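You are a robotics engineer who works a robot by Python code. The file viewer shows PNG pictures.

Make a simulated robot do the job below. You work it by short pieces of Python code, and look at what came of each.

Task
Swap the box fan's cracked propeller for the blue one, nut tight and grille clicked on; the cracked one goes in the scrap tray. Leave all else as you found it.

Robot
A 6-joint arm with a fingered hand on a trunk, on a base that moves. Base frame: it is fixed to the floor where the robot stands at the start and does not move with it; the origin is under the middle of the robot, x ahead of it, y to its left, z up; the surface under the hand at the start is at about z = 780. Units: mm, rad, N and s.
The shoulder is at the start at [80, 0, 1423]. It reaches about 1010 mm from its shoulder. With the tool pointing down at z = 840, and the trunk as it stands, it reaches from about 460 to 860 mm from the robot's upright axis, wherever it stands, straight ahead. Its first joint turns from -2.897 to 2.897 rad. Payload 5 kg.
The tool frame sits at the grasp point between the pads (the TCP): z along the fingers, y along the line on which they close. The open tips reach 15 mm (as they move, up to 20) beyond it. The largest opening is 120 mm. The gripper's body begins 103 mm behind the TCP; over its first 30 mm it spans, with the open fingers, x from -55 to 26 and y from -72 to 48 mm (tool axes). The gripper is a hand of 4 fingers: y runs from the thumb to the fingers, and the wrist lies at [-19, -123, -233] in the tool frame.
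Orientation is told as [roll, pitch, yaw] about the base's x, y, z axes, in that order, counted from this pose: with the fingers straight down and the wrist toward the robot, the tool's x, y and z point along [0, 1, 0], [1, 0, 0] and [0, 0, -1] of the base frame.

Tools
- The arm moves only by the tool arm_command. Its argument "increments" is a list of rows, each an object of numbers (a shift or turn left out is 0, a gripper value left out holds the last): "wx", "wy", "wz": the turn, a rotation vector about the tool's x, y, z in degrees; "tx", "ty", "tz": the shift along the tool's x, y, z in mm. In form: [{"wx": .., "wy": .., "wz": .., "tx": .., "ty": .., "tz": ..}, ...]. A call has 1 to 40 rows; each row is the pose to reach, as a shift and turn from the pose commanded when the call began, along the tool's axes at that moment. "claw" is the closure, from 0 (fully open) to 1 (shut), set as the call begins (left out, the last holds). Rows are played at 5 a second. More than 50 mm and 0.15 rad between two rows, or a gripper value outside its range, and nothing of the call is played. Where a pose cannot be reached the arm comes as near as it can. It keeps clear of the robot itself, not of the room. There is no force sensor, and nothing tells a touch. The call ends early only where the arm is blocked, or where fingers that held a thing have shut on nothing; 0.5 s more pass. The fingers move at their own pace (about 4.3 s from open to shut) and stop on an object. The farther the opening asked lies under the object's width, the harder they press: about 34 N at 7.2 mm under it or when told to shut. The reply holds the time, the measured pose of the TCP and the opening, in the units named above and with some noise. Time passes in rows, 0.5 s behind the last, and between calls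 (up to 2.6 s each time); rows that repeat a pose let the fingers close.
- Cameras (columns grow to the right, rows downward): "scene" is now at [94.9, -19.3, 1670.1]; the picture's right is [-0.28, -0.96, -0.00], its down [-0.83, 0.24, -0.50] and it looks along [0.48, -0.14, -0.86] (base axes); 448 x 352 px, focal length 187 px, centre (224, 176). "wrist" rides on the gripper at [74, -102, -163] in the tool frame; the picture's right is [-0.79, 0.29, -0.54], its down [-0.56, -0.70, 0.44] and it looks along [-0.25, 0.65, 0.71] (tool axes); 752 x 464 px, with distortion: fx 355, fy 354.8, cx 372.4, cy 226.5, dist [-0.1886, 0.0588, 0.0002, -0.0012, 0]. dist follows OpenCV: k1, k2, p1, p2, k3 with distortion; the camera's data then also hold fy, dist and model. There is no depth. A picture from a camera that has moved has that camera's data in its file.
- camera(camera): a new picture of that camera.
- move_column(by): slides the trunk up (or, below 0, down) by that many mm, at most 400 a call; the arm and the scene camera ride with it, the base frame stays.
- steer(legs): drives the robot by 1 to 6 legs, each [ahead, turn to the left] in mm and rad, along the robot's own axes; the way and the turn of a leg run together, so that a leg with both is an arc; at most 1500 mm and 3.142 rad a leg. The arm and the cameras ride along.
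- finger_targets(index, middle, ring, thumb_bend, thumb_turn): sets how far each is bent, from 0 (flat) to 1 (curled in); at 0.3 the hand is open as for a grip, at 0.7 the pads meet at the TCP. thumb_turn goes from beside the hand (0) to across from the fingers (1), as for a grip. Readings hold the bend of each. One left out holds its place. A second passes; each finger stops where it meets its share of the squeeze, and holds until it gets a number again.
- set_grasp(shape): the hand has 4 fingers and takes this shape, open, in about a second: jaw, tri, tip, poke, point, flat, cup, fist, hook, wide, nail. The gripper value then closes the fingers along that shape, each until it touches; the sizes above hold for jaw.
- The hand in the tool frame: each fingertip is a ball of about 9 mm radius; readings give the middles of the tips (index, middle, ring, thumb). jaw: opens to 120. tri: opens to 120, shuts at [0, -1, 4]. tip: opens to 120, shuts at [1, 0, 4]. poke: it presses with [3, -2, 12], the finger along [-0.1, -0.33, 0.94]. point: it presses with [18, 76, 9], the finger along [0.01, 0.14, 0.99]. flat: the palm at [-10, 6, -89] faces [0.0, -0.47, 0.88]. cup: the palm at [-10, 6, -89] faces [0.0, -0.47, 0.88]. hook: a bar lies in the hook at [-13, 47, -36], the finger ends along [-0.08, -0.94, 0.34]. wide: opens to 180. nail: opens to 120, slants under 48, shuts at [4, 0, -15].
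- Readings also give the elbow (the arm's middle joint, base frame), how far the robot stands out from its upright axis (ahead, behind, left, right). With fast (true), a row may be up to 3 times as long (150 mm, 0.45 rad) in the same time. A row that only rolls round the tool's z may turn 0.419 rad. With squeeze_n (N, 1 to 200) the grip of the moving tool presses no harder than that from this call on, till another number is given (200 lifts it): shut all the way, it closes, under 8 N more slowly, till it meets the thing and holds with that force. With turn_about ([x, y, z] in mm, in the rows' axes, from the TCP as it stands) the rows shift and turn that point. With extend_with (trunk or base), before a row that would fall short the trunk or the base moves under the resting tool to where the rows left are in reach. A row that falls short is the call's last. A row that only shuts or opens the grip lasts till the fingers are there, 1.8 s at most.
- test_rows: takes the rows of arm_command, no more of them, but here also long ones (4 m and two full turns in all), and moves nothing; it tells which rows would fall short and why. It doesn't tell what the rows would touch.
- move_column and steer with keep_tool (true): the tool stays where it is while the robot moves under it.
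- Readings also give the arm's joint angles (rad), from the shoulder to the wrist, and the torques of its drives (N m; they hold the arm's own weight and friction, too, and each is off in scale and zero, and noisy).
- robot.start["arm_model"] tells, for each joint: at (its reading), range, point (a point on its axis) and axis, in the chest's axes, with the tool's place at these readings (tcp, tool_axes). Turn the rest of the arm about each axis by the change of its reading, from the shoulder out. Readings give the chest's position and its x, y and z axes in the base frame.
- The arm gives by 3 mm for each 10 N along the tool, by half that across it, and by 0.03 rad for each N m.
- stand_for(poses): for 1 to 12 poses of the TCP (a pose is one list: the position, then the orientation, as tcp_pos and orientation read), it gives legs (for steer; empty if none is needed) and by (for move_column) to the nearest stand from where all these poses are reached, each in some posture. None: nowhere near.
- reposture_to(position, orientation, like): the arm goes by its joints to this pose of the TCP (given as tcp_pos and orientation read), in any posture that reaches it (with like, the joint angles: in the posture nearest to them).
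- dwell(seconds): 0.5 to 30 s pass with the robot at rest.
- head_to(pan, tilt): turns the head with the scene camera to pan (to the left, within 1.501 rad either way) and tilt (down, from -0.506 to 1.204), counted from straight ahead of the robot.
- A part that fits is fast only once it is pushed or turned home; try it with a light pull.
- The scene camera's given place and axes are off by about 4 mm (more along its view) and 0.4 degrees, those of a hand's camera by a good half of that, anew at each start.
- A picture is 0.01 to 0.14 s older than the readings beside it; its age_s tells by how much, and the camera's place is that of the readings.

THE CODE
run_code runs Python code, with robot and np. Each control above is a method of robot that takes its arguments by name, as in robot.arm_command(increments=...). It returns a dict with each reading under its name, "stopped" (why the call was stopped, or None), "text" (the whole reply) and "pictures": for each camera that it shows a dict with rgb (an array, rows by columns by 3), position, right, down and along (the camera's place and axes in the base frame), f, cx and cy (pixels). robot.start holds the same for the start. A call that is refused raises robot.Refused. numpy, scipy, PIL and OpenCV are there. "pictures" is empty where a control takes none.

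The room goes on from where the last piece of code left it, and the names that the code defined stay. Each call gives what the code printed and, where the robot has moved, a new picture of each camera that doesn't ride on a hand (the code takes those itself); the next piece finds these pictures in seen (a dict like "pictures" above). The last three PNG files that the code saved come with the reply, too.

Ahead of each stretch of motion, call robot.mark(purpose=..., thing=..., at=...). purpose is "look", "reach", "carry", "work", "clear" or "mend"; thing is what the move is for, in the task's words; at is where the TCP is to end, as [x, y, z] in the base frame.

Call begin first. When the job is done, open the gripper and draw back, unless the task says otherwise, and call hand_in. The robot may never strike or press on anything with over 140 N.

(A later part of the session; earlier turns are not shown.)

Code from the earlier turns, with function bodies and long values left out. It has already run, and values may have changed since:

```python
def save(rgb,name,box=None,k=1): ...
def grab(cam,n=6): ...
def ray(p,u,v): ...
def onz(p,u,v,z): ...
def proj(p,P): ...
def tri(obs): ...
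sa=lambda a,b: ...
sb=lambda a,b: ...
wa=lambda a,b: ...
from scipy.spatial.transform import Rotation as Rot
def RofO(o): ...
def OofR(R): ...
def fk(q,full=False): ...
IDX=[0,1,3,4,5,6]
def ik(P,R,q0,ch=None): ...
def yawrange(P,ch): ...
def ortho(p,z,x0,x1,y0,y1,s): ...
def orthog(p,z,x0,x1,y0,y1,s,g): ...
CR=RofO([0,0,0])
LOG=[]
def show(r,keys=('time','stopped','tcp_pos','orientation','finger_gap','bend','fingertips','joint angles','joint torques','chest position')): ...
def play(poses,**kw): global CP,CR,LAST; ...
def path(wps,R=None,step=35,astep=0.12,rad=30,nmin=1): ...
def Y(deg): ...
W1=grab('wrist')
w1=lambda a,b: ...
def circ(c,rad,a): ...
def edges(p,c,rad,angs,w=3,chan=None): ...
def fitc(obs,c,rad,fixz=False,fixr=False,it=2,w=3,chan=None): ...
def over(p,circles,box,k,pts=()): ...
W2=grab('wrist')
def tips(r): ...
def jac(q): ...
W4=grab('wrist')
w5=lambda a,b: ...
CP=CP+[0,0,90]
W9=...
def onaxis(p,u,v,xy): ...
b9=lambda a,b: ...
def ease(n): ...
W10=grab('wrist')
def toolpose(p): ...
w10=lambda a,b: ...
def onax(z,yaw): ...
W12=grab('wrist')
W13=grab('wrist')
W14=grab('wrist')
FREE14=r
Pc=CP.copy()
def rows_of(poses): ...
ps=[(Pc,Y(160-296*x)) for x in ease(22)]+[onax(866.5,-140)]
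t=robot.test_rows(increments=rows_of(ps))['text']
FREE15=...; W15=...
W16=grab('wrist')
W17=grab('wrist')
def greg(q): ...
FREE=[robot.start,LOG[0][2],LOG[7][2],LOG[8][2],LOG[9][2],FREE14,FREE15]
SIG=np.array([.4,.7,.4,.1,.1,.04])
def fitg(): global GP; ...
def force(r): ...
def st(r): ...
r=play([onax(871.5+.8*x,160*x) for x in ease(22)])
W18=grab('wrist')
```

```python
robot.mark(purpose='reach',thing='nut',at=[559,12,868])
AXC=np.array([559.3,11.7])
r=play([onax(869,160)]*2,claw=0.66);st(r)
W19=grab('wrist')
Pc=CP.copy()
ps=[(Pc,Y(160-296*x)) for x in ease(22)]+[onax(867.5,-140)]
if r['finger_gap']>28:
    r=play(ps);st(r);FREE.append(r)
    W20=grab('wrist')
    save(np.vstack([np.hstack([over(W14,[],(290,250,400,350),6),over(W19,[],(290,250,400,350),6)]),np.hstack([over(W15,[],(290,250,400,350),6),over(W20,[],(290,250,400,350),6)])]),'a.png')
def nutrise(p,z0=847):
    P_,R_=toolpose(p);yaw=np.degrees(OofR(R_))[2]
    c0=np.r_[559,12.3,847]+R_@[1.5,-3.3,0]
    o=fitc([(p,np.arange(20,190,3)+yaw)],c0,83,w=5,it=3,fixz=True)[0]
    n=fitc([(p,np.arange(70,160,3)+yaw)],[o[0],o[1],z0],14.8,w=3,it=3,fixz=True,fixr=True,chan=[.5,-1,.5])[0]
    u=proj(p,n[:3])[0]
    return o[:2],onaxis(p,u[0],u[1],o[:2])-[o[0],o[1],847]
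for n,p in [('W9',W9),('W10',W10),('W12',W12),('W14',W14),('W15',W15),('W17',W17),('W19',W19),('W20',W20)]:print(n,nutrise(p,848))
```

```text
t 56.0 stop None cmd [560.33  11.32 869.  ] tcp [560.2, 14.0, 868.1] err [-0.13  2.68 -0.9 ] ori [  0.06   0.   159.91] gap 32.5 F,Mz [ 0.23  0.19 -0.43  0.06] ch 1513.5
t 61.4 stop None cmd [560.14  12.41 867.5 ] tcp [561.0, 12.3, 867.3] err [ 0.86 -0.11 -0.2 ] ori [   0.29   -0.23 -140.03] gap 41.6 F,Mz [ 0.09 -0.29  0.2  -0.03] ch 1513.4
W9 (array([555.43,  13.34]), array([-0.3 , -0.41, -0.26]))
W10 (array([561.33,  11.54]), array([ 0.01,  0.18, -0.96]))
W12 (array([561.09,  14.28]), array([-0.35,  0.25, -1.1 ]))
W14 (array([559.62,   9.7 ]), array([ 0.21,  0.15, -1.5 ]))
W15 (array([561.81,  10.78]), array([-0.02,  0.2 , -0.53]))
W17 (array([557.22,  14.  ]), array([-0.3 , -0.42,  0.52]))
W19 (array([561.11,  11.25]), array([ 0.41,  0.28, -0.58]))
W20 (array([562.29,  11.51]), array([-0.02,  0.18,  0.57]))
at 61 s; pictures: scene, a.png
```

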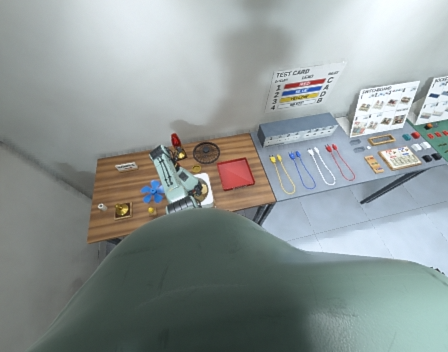

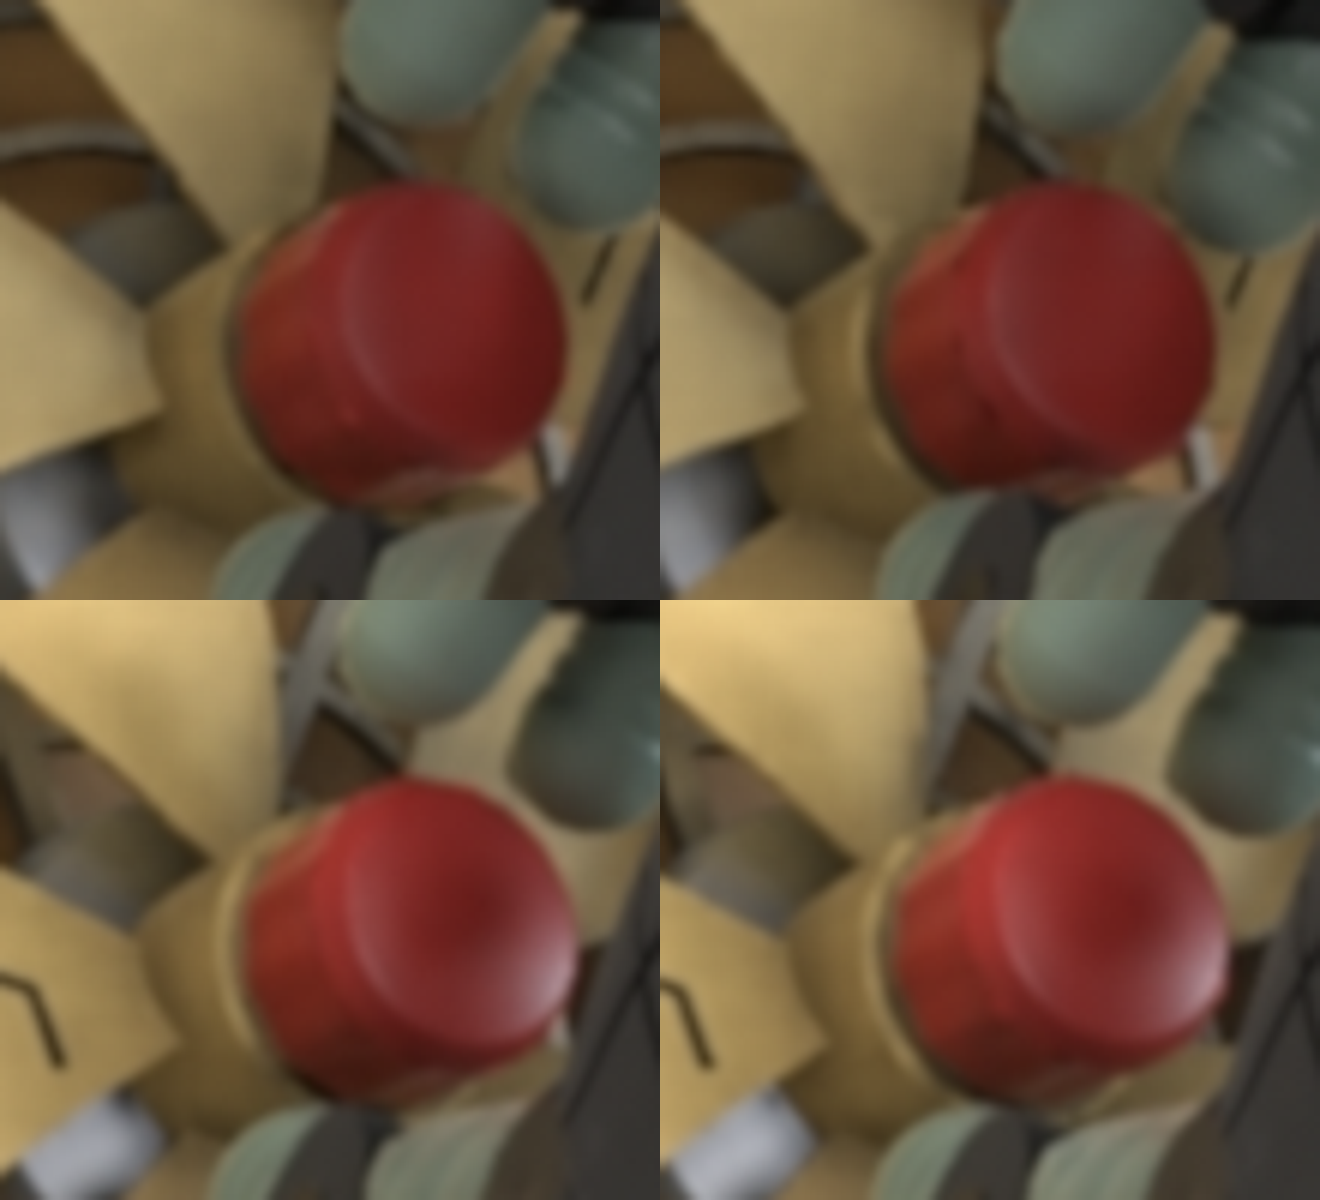

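```python
robot.mark(purpose='work',thing='nut',at=[559,12,871])
AXC=np.array([559.1,11.7])
r=play([(CP.copy(),CR)],claw=1.0,squeeze_n=25);st(r)
W21=grab('wrist')
r=play([onax(867.5+3.5*min(1,2*x),-140+140*x) for x in ease(20)]);st(r)
W22=grab('wrist')
print(nutrise(W21,849),nutrise(W22,850))
save(np.hstack([over(W17,[],(300,240,420,360),6),over(W22,[],(300,240,420,360),6)]),'a.png')
```

```text
t 63.3 stop None cmd [560.14  12.41 867.5 ] tcp [560.9, 12.7, 867.0] err [ 0.76  0.29 -0.5 ] ori [   0.23   -0.17 -139.74] gap 22.4 F,Mz [ 0.85 -1.   -1.57  0.07] ch 1513.4
t 67.7 stop None cmd [558.   11.7 871. ] tcp [559.1, 11.8, 868.7] err [ 1.1  0.1 -2.3] ori [-0.29 -0.23 -0.23] gap 18.8 F,Mz [ 1.11 -1.97 -5.41 -0.  ] ch 1513.3
(array([563.01,  12.67]), array([-0.02,  0.26,  1.  ])) (array([556.44,  14.36]), array([-0.5 , -0.68,  2.27]))
at 68 s; pictures: scene, a.png
```

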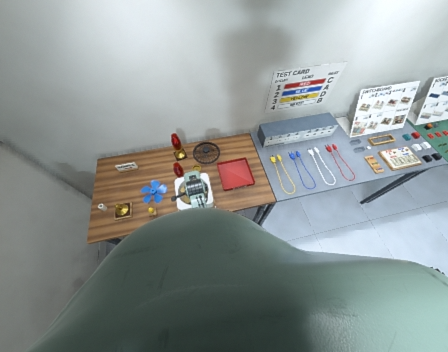

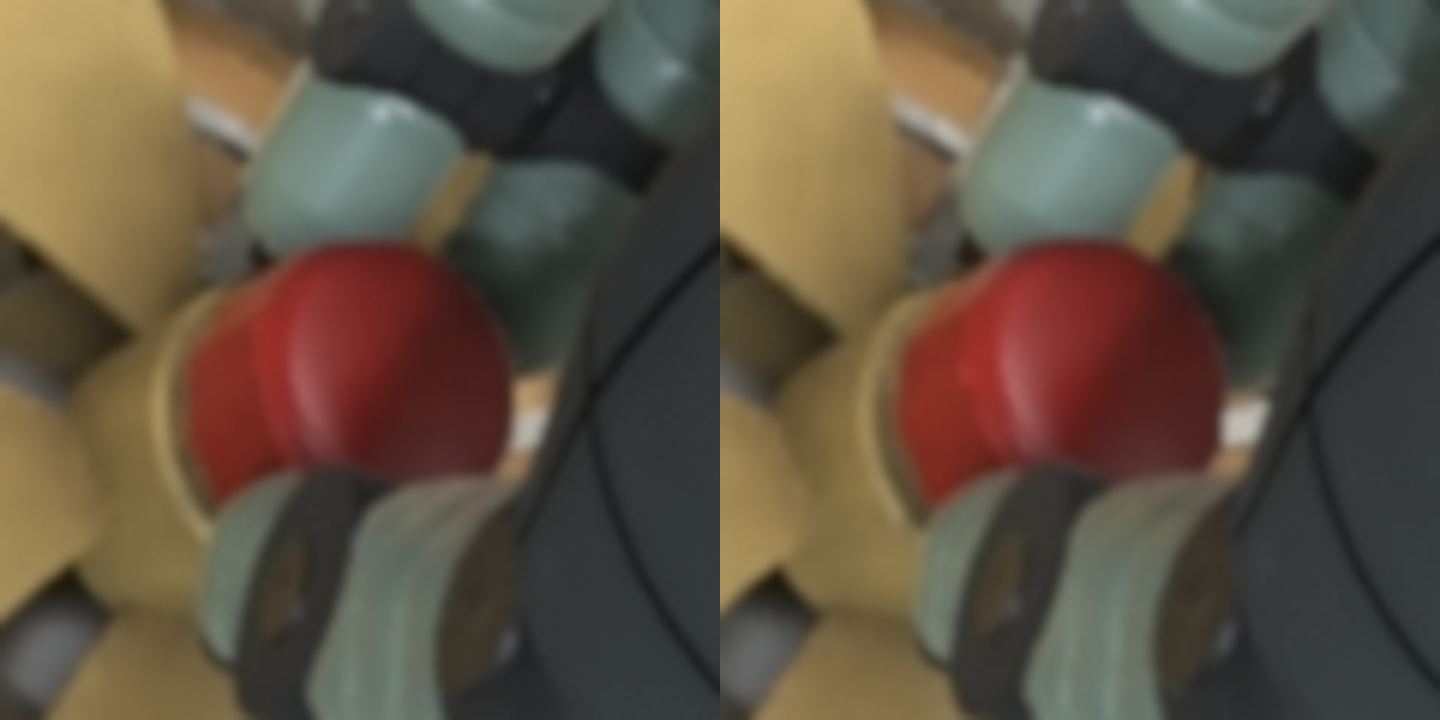

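```python
AXC=np.array([559.3,11.6])
r=play([onax(871+2*min(1,2*x),80*x) for x in ease(12)]);st(r)
W23=grab('wrist');print(nutrise(W23,850))
W24=W23
if force(r)[2]<-4:
    r=play([onax(873+.4*x,80+80*x) for x in ease(12)]);st(r)
    W24=grab('wrist');print(nutrise(W24,850))
save(np.hstack([over(W23,[],(300,240,420,360),6),over(W24,[],(300,240,420,360),6)]),'a.png')
```

```text
t 70.3 stop None cmd [559.11  10.52 873.  ] tcp [560.7, 11.7, 869.0] err [ 1.59  1.18 -4.  ] ori [-0.06  0.06 79.81] gap 18.5 F,Mz [ 0.61  0.29 -8.55  0.04] ch 1513.3
(array([557.75,  10.38]), array([ 0.26, -0.27,  1.15]))
t 73.1 stop None cmd [560.33  11.22 873.4 ] tcp [561.2, 12.1, 869.3] err [ 0.87  0.88 -4.1 ] ori [ -0.06  -0.23 160.14] gap 18.5 F,Mz [-0.73  2.4  -9.06  0.  ] ch 1513.3
(array([559.74,  10.14]), array([0.26, 0.18, 0.64]))
at 73 s; pictures: scene, a.png
```

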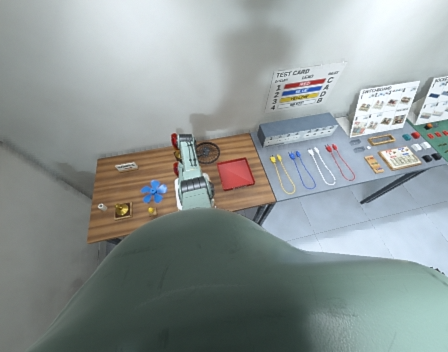

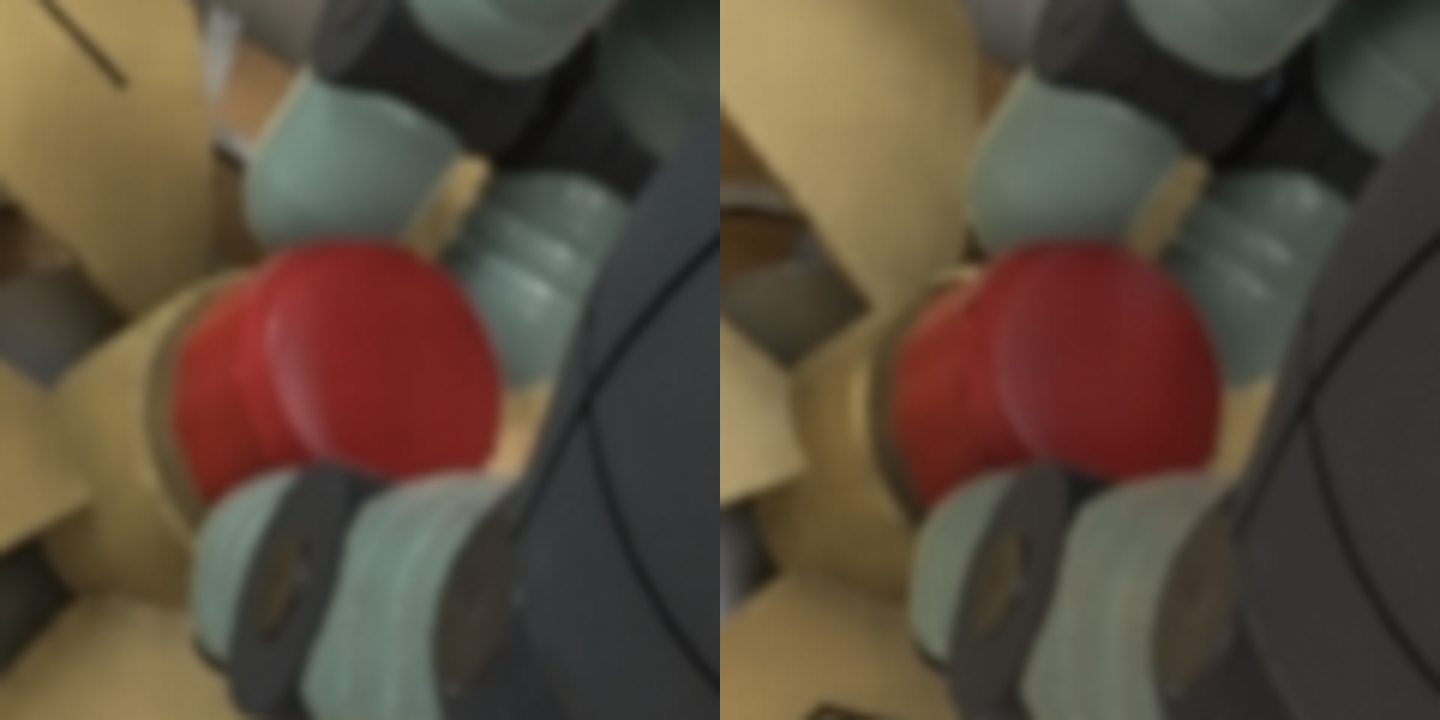

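```python
robot.mark(purpose='reach',thing='nut',at=[559,12,869])
AXC=np.array([559.3,11.7])
r=play([onax(869.5,160)]*2,claw=0.66);st(r)
Pc=CP.copy()
assert r['finger_gap']>28
r=play([(Pc,Y(160-286*x)) for x in ease(21)]+[onax(868.3,-130)]);st(r);FREE.append(r)
W25=grab('wrist');print(nutrise(W25,850))
robot.mark(purpose='work',thing='nut',at=[559,12,874])
r=play([(CP.copy(),CR)],claw=1.0,squeeze_n=25);st(r)
W26=grab('wrist')
r=play([onax(868.3+5*min(1,2*x),-130+130*x) for x in ease(19)]);st(r)
W27=grab('wrist');print(nutrise(W27,851))
W28=W27
for a0 in (0,80):
  if force(r)[2]<-4:
    z=CP[2]
    r=play([onax(z+.4*x,a0+80*x) for x in ease(12)]);st(r)
    W28=grab('wrist');print(nutrise(W28,851))
save(np.hstack([over(W27,[],(300,240,420,360),6),over(W28,[],(300,240,420,360),6)]),'a.png')
```

```text
t 73.9 stop None cmd [560.33  11.32 869.5 ] tcp [561.8, 12.0, 868.9] err [ 1.47  0.68 -0.6 ] ori [  0.    -0.11 160.03] gap 23.3 F,Mz [-0.04  0.65 -0.01 -0.02] ch 1513.4
Traceback (most recent call last):
  File "code31", line 6, in <module>
    assert r['finger_gap']>28
           ^^^^^^^^^^^^^^^^^^
AssertionError
at 74 s; pictures: scene
```

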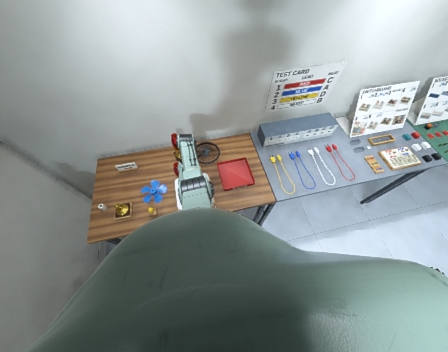

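```python
r=play([(Pc,Y(160))]+[(Pc,Y(160-286*x)) for x in ease(21)]+[onax(868.3,-130)]);st(r);FREE.append(r)
W25=grab('wrist');print(nutrise(W25,850))
robot.mark(purpose='work',thing='nut',at=[559,12,874])
r=play([(CP.copy(),CR)],claw=1.0,squeeze_n=25);st(r)
W26=grab('wrist')
r=play([onax(868.3+5*min(1,2*x),-130+130*x) for x in ease(19)]);st(r)
W27=grab('wrist');print(nutrise(W27,851))
W28=W27
for a0 in (0,80):
  if force(r)[2]<-4:
    z=CP[2]
    r=play([onax(z+.4*x,a0+80*x) for x in ease(12)]);st(r)
    W28=grab('wrist');print(nutrise(W28,851))
save(np.hstack([over(W27,[],(300,240,420,360),6),over(W28,[],(300,240,420,360),6)]),'a.png')
```

```text
t 79.5 stop None cmd [560.01  12.54 868.3 ] tcp [559.5, 13.1, 867.9] err [-0.51  0.56 -0.4 ] ori [   0.34   -0.23 -130.18] gap 41.1 F,Mz [ 0.01 -0.18  0.69  0.01] ch 1513.3
(array([562.61,  12.67]), array([-0.05,  0.17,  2.15]))
t 81.2 stop None cmd [560.01  12.54 868.3 ] tcp [559.5, 12.8, 867.8] err [-0.51  0.26 -0.5 ] ori [   0.23   -0.23 -130.06] gap 19.9 F,Mz [-0.31 -1.52 -0.94 -0.02] ch 1513.3
t 85.3 stop None cmd [558.2  11.7 873.3] tcp [560.1, 12.3, 868.6] err [ 1.9  0.6 -4.7] ori [0.06 0.   0.  ] gap 18.6 F,Mz [ -1.85  -4.36 -10.3    0.03] ch 1512.8
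(array([557.79,  14.35]), array([-0.31, -0.45,  3.01]))
t 87.9 stop None cmd [559.11  10.62 873.7 ] tcp [561.1, 12.1, 868.7] err [ 1.99  1.48 -5.  ] ori [-0.17  0.11 79.87] gap 18.2 F,Mz [  3.91  -1.26 -10.62   0.05] ch 1512.8
(array([556.9 ,   9.83]), array([ 0.18, -0.18,  2.59]))
t 90.7 stop None cmd [560.33  11.32 874.1 ] tcp [559.9, 12.2, 870.3] err [-0.43  0.88 -3.8 ] ori [  0.    -0.23 159.8 ] gap 17.3 F,Mz [  0.89  -0.58 -11.16   0.05] ch 1513.0
(array([560.16,   9.17]), array([0.31, 0.22, 1.91]))
at 91 s; pictures: scene, a.png
```

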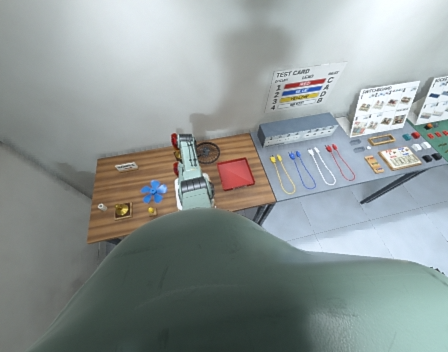

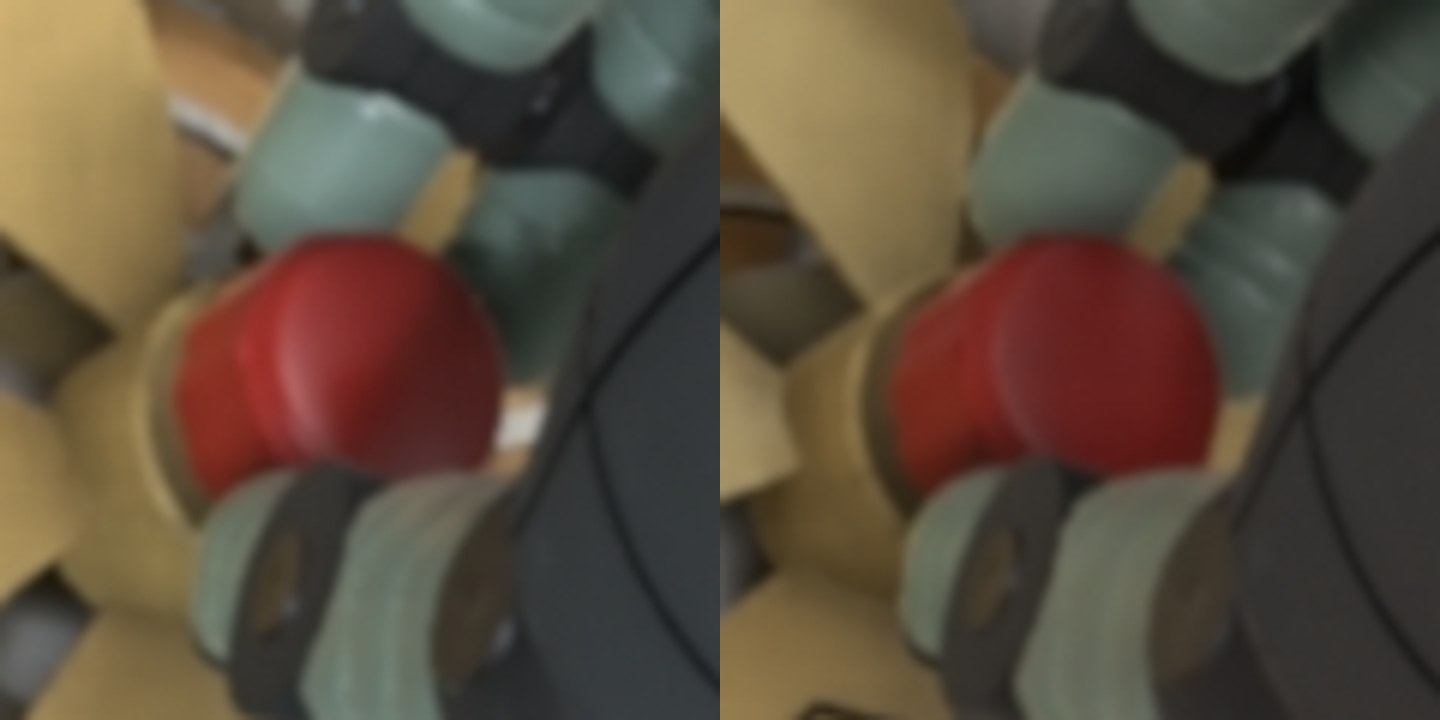

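```python
TURN=1200
def unstroke(zg,a0=-130,a1=160):
    global TURN,r,WA,WB
    robot.mark(purpose='reach',thing='nut',at=[559,12,zg])
    y0=np.degrees(OofR(CR))[2]
    Pc=onax(zg+.5,y0)[0]
    ps=[(Pc,Y(y0))]*5+[(Pc,Y(y0+(a0+4-y0)*x)) for x in ease(21)]+[onax(zg,a0)]
    t=robot.test_rows(increments=rows_of(ps))['text'];assert t.startswith('every'),t
    r=play(ps,claw=0.66);st(r);FREE.append(r)
    WA=grab('wrist');print(nutrise(WA,zg-18))
    robot.mark(purpose='work',thing='nut',at=[559,12,zg+4])
    r=play([(CP.copy(),CR)],claw=1.0,squeeze_n=25);st(r)
    r=play([onax(zg+4*min(1,2*x),a0*(1-x)) for x in ease(19)]);st(r);TURN-=a0
    WB=grab('wrist');print(nutrise(WB,zg-17))
    if force(r)[2]<-4:
        z=CP[2];ps=[onax(z+.6*x,a1*x) for x in ease(22)]
        t=robot.test_rows(increments=rows_of(ps))['text'];assert t.startswith('every'),t
        r=play(ps);st(r);TURN+=a1
        WB=grab('wrist');print(nutrise(WB,zg-17))
    print('turned',TURN)
    save(np.hstack([over(WA,[],(300,240,420,360),6),over(WB,[],(300,240,420,360),6)]),'a.png')
unstroke(869.8)
```

```text
t 96.8 stop None cmd [560.01  12.54 869.8 ] tcp [560.5, 13.6, 869.3] err [ 0.49  1.06 -0.5 ] ori [   0.23   -0.11 -130.06] gap 41.8 F,Mz [-0.09  0.05  0.47 -0.01] ch 1512.2
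(array([563.  ,  11.98]), array([-0.05,  0.17,  3.54]))
t 98.5 stop None cmd [560.01  12.54 869.8 ] tcp [560.8, 14.0, 869.2] err [ 0.79  1.46 -0.6 ] ori [   0.06   -0.11 -129.77] gap 23.1 F,Mz [ 0.18 -0.23 -0.83  0.05] ch 1512.2
t 102.8 stop None cmd [558.2  11.7 873.8] tcp [559.6, 12.3, 870.9] err [ 1.4  0.6 -2.9] ori [0.   0.11 0.23] gap 21.5 F,Mz [-3.65 -0.83 -7.55  0.17] ch 1512.4
(array([556.84,  12.09]), array([-0.39, -0.56,  4.14]))
t 107.7 stop None cmd [560.33  11.32 874.4 ] tcp [560.6, 12.6, 873.8] err [ 0.27  1.28 -0.6 ] ori [ -0.11  -0.06 160.08] gap 21.1 F,Mz [-0.12 -0.19 -0.34  0.09] ch 1513.4
(array([558.91,  10.71]), array([0.5 , 0.34, 6.54]))
turned 1490
at 108 s; pictures: scene, a.png
```

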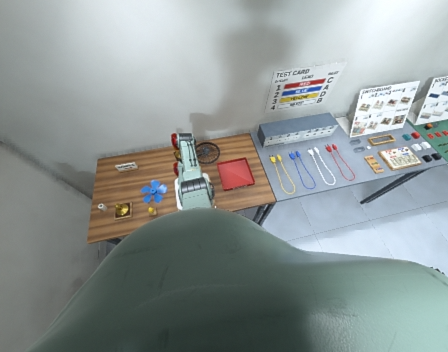

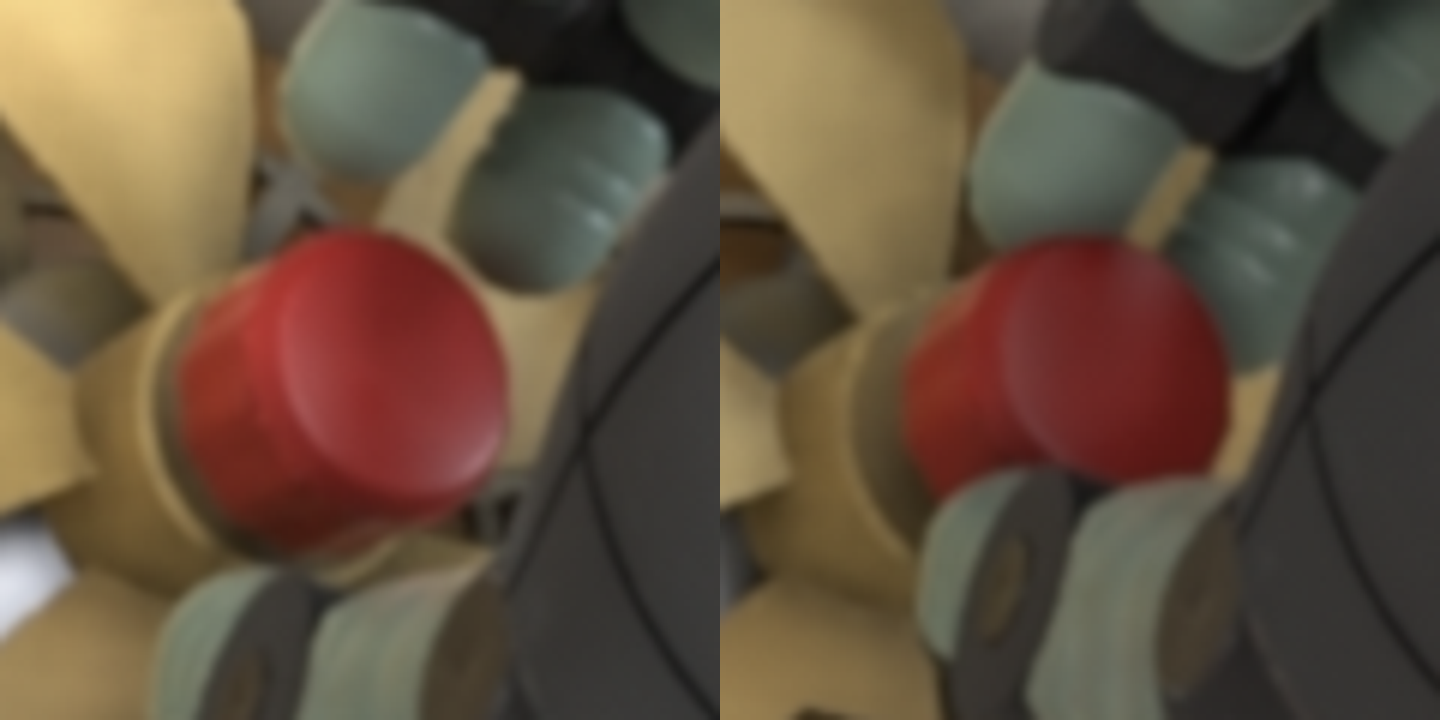

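```python
fitg()
WNUT=WB
def sm(x): x=np.clip(x,0,1);return x*x*(3-2*x)
robot.mark(purpose='carry',thing='nut',at=[475,-170,797])
P0=CP.copy();NP=np.array([475,-170.])
ps=[(P0+[0,0,3],Y(160)),(P0+[0,0,6],Y(159))]
for x in ease(27):
    xy=P0[:2]+(NP-P0[:2])*sm((x-.12)/.68)
    z=880.4+18*sm(x/.35)-(898.4-806)*sm((x-.62)/.38)
    ps.append((np.r_[xy,z],Y(159-174*x)))
t=robot.test_rows(increments=rows_of(ps))['text'];print(t)
if t.startswith('every'):
    r=play(ps);st(r)
    W30=grab('wrist');save(W30['rgb'],'w.png',None,2)
    S30=grab('scene');save(S30['rgb'],'a.png',(130,130,270,230),9)
```

```text
every row is in reach
fingertips at the last pose, as now bent (base frame): [[497.0, -163.0, 801.0], [491.0, -185.0, 802.0], [462.0, -200.0, 884.0], [456.0, -165.0, 803.0]]
t 113.8 stop None cmd [ 475. -170.  806.] tcp [476.5, -169.9, 804.3] err [ 1.5  0.1 -1.7] ori [  0.29   0.06 -14.78] gap 21.0 F,Mz [-0.27  0.34  0.25  0.08] ch 1513.4
at 114 s; pictures: scene, w.png, a.png
```

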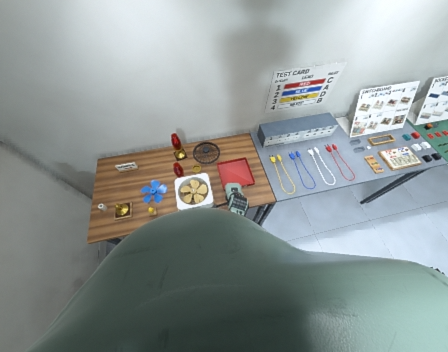

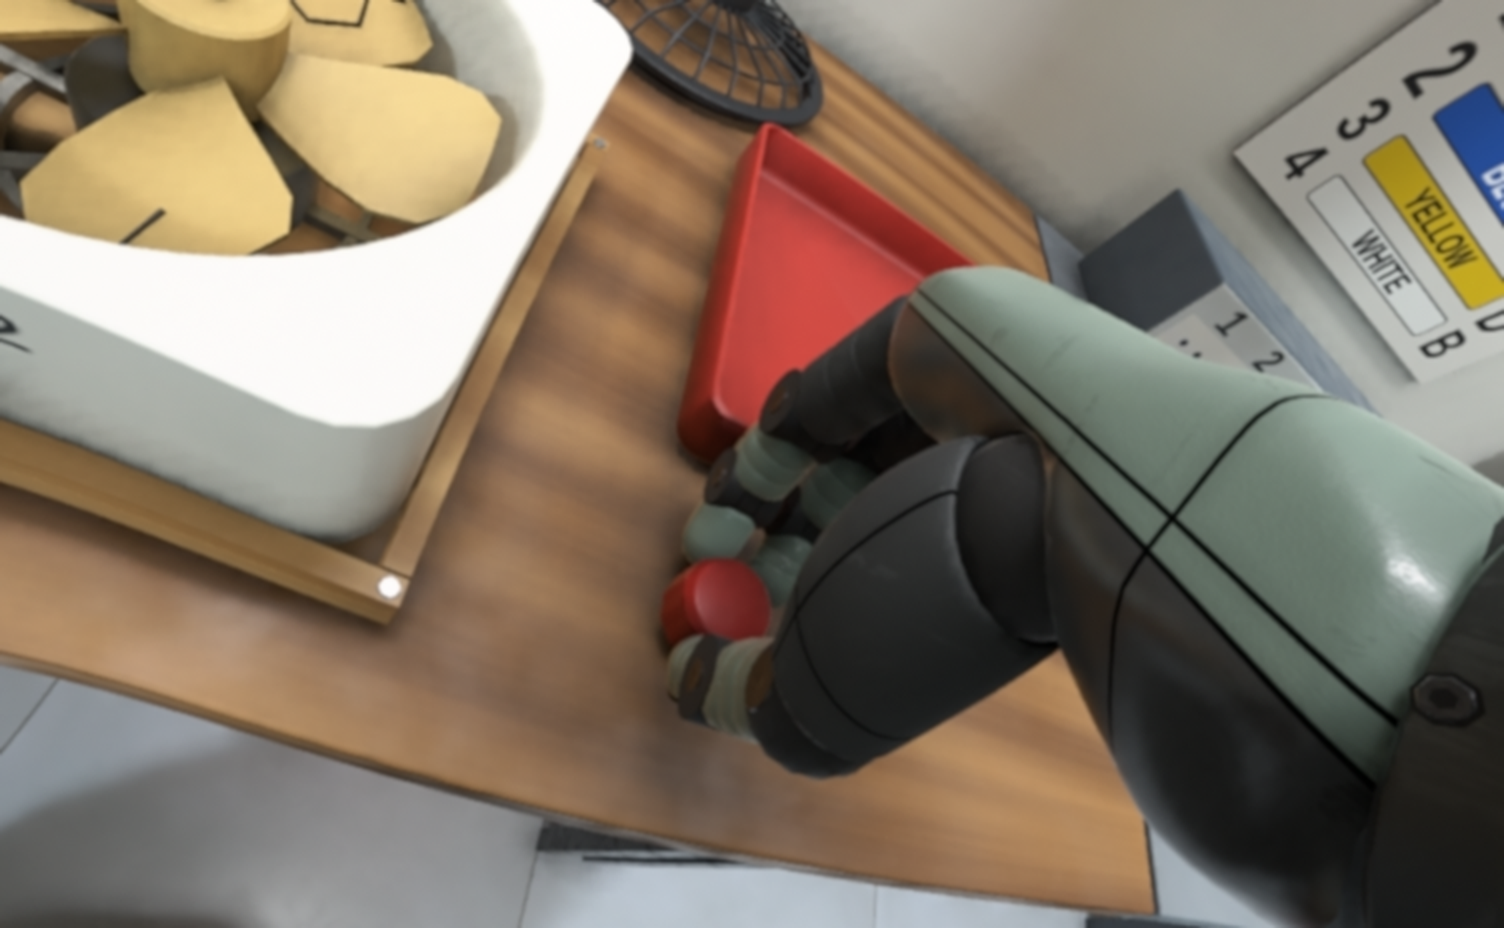

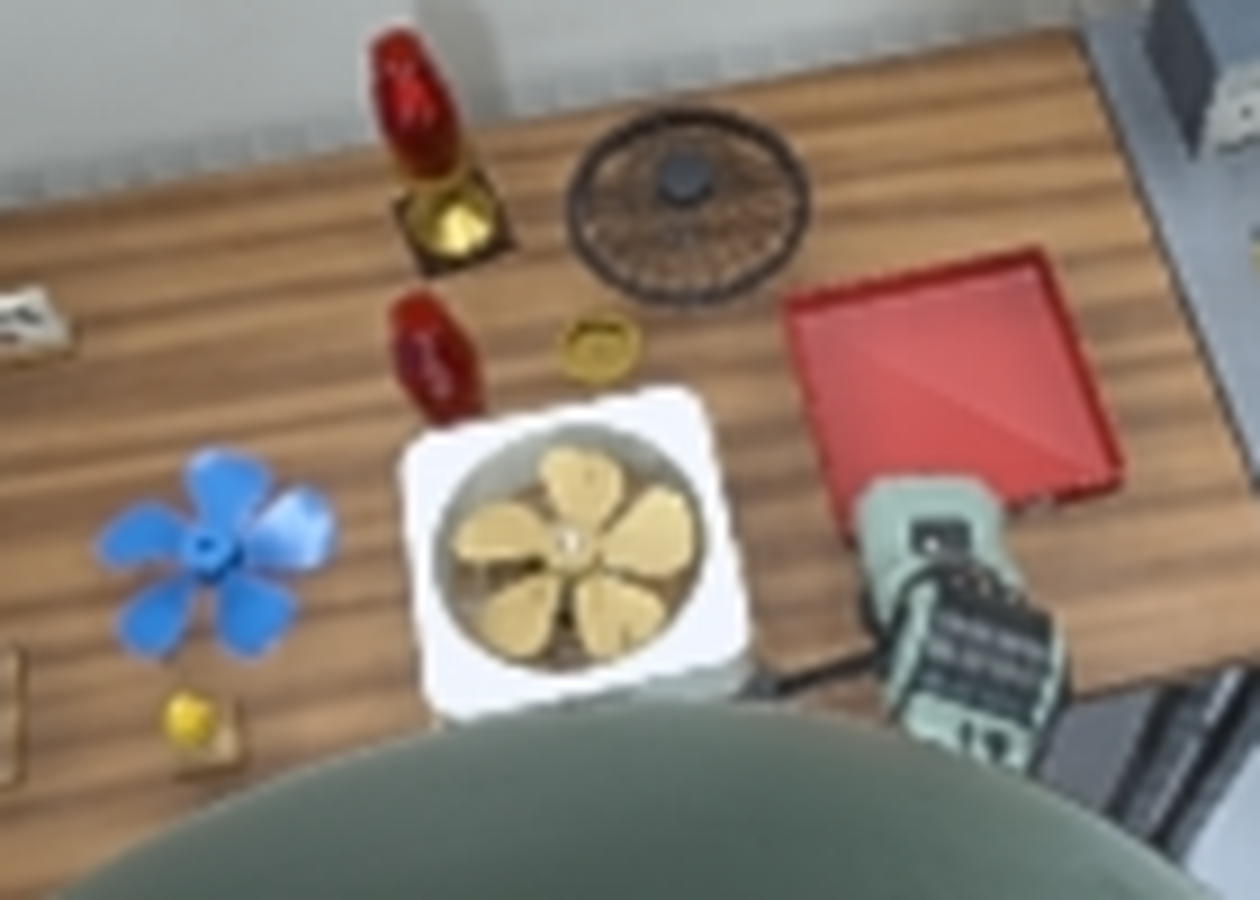

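```python
FREE.append(r);fitg()
r=play([(np.r_[NP,z],Y(-15)) for z in (802,799,797)]);st(r)
for k in range(3):
    if force(r)[2]>1.5:break
    r=play([(CP-[0,0,2.5],CR)]);st(r)
W31=grab('wrist');NUTZ=CP[2]
robot.mark(purpose='clear',thing='nut',at=[475,-170,880])
r=play([(CP+[0,0,1],CR)]*6,claw=0.6);st(r)
W32=grab('wrist')
save(np.hstack([over(W31,[],(300,240,420,360),6),over(W32,[],(300,240,420,360),6)]),'a.png')
```

```text
t 114.9 stop None cmd [ 475. -170.  797.] tcp [475.0, -169.4, 796.8] err [ 0.   0.6 -0.2] ori [  0.11  -0.06 -15.24] gap 21.0 F,Mz [-1.24  0.11  1.36 -0.03] ch 1513.4
t 115.3 stop None cmd [ 475.  -170.   794.5] tcp [475.7, -169.9, 795.2] err [0.7 0.1 0.7] ori [  0.11  -0.17 -15.13] gap 21.0 F,Mz [-0.9   0.25  3.56  0.01] ch 1513.5
t 117.7 stop None cmd [ 475.  -170.   795.5] tcp [475.7, -169.9, 795.1] err [ 0.7  0.1 -0.4] ori [  0.11  -0.06 -15.24] gap 50.4 F,Mz [-0.1  -0.12  0.15  0.04] ch 1513.4
at 118 s; pictures: scene, a.png
```

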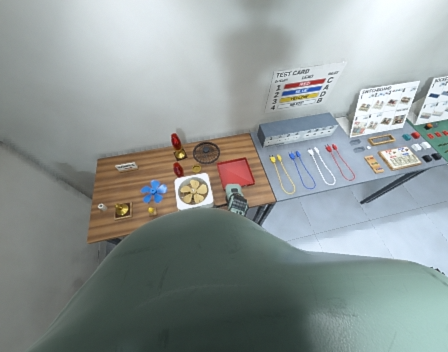

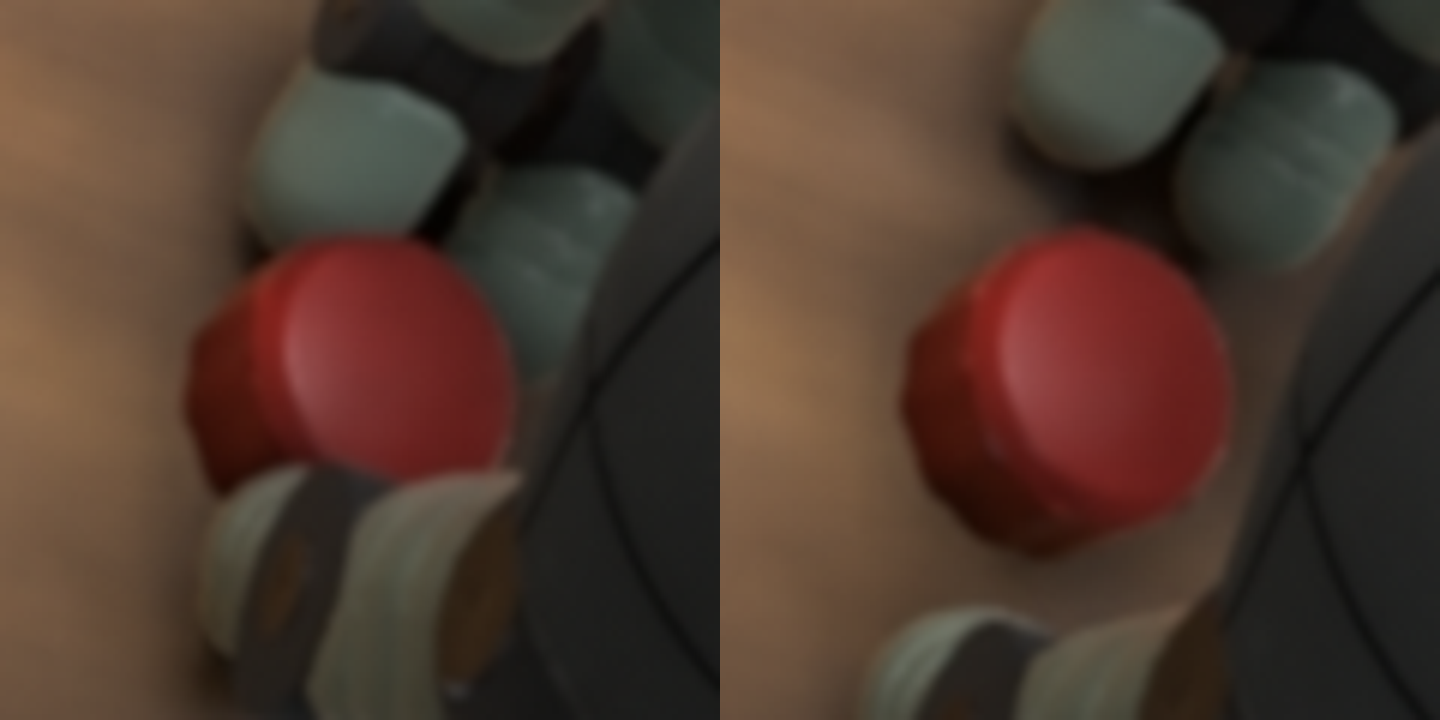

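```python
DCAM=np.array([-1.3,2.5,0])
def cor(p):
    q=dict(p);q['position']=p['position']+toolpose(p)[1]@DCAM;return q
w30=lambda a,b:(cor(W30),a/2-.5,b/2-.5)
def oncyl(p,u,v,c,rad):
    d=ray(p,u,v);o=p['position'][:2]-c;a=d[:2]@d[:2];b=o@d[:2];t=(-b-np.sqrt(b*b-a*(o@o-rad*rad)))/a;P=p['position']+t*d
    return P,np.degrees(np.arctan2(P[1]-c[1],P[0]-c[0]))
AXM=np.array([559.4,12.3])
for n,q in [('root top',(222,78)),('root top2',(290,54)),('hub top',(228,40)),('hub bottom',(253,120)),('root low',(259,108))]:
    try:print(n,oncyl(*w30(*q),AXM,17))
    except Exception as e:print(e)
a=orthog(cor(W9),835,479,639,-68,92,4.5,20);b=orthog(cor(W10),835,479,639,-68,92,4.5,20)
save(np.hstack([a,b]),'a.png')
for p in (W1,W2,W4,W9,W17):print(fitc([(cor(p),np.arange(-30,150,4))],[645,235.5,803],17,fixz=True,it=3))
for p in (W13,W14,W18,W19):
    u=proj(cor(p),[645,235.5,803])[0];print(u)
save(np.hstack([orthog(cor(W1),792,560,730,150,320,4.2,20),orthog(cor(W13),803,560,730,150,320,4.2,20)]),'b.png')
print('blue hole',tri([(cor(W2),268/2-.5,202/2-.5),(cor(W1),257/2-.5,334/2-.5),(cor(W13),1061/2-.5,894/2-.5)]))
```

```text
root top (array([544.41,   4.27, 834.77]), np.float64(-151.82292065444895))
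root top2 (array([559.37,  -4.7 , 838.69]), np.float64(-90.08837280905777))
hub top (array([545.02,   3.23, 845.63]), np.float64(-147.7693666148826))
hub bottom (array([549.18,  -1.29, 821.92]), np.float64(-126.9397120041547))
root low (array([550.35,  -2.09, 825.59]), np.float64(-122.14470494270016))
(array([645.15, 235.57, 803.  ,  16.79]), np.float64(0.16), 45)
(array([643.76, 234.12, 803.  ,  17.14]), np.float64(0.16), 45)
(array([644.  , 234.43, 803.  ,  17.07]), np.float64(0.17), 45)
(array([643.59, 233.49, 803.  ,  17.02]), np.float64(0.19), 45)
(array([645.57, 235.49, 803.  ,  17.18]), np.float64(0.16), 45)
[532.76 445.01]
[531.35 444.49]
[527.84 443.6 ]
[527.12 442.75]
blue hole (array([647.06, 237.24, 799.21]), [array([-0.2, -0. ]), array([-0.1,  0.9]), array([0.8, 0.8])])
at 118 s; pictures: a.png, b.png
```

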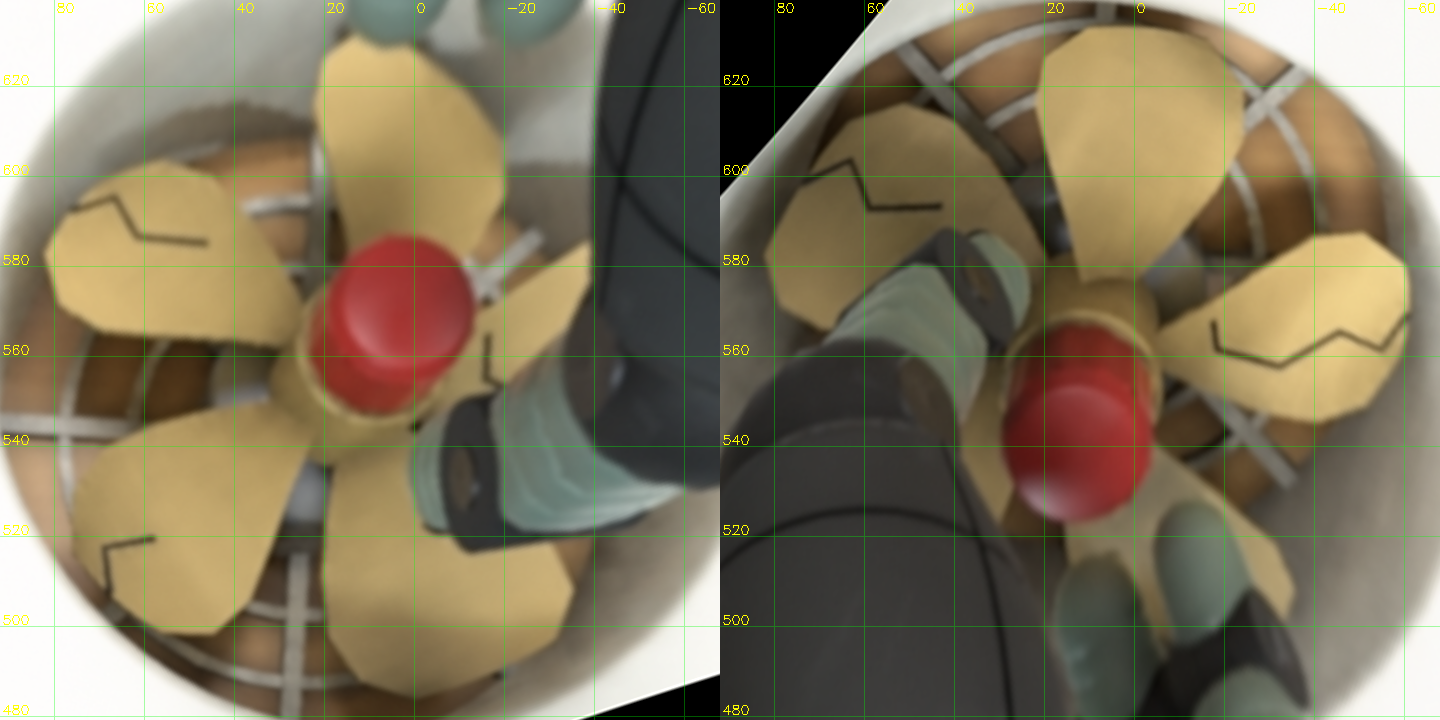

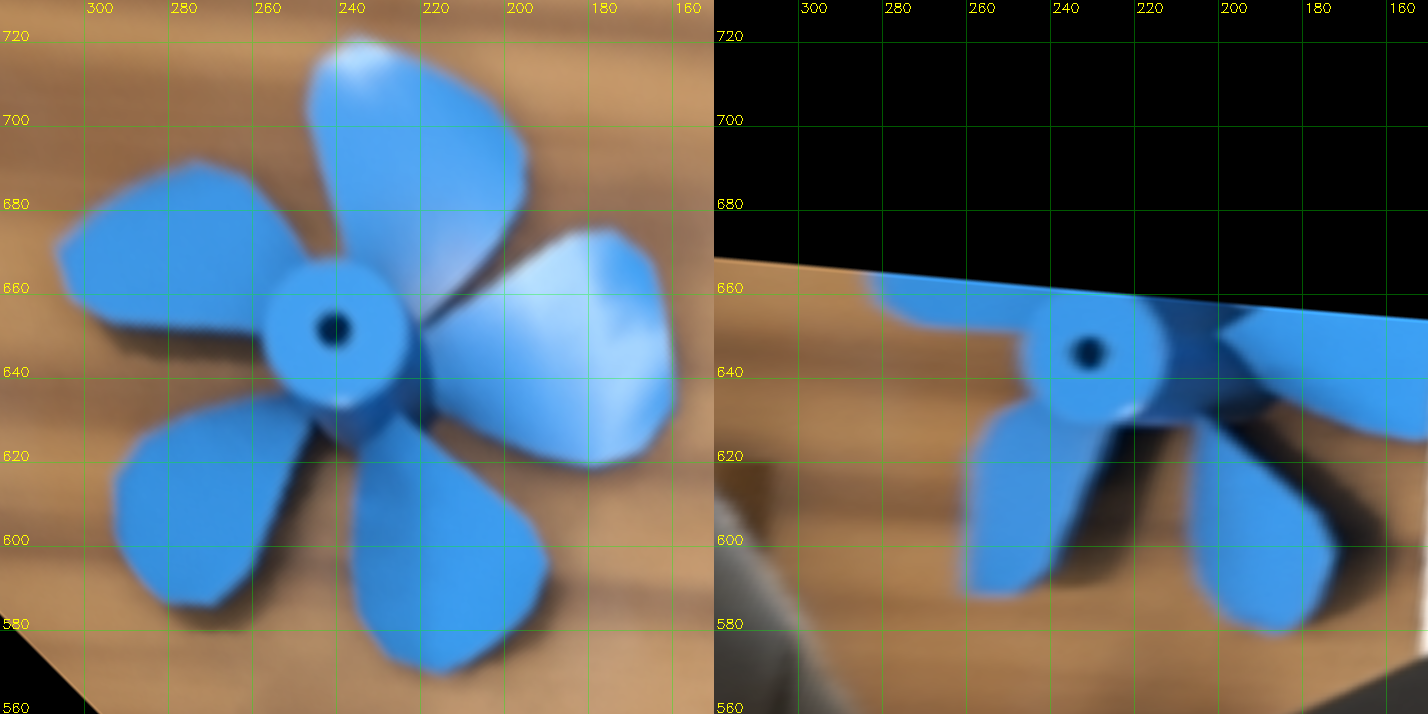

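```python
robot.mark(purpose='reach',thing='cracked propeller',at=[559,12,850])
Ph=onax(850,5)[0]
r=play(path([[475,-170,895],[Ph[0],Ph[1],905],[Ph[0],Ph[1],850.5]],Y(5),step=28,rad=40),claw=0.58);st(r)
W33=grab('wrist');save(W33['rgb'],'w.png',None,2);save(over(W33,[],(300,240,420,360),10),'a.png')
```

```text
t 120.7 stop None cmd [558.2  11.6 850.5] tcp [559.4, 11.3, 849.5] err [ 1.2 -0.3 -1. ] ori [-0.06 -0.11  5.04] gap 49.3 F,Mz [ 0.81 -0.62  2.09 -0.03] ch 1513.5
at 121 s; pictures: scene, w.png, a.png
```

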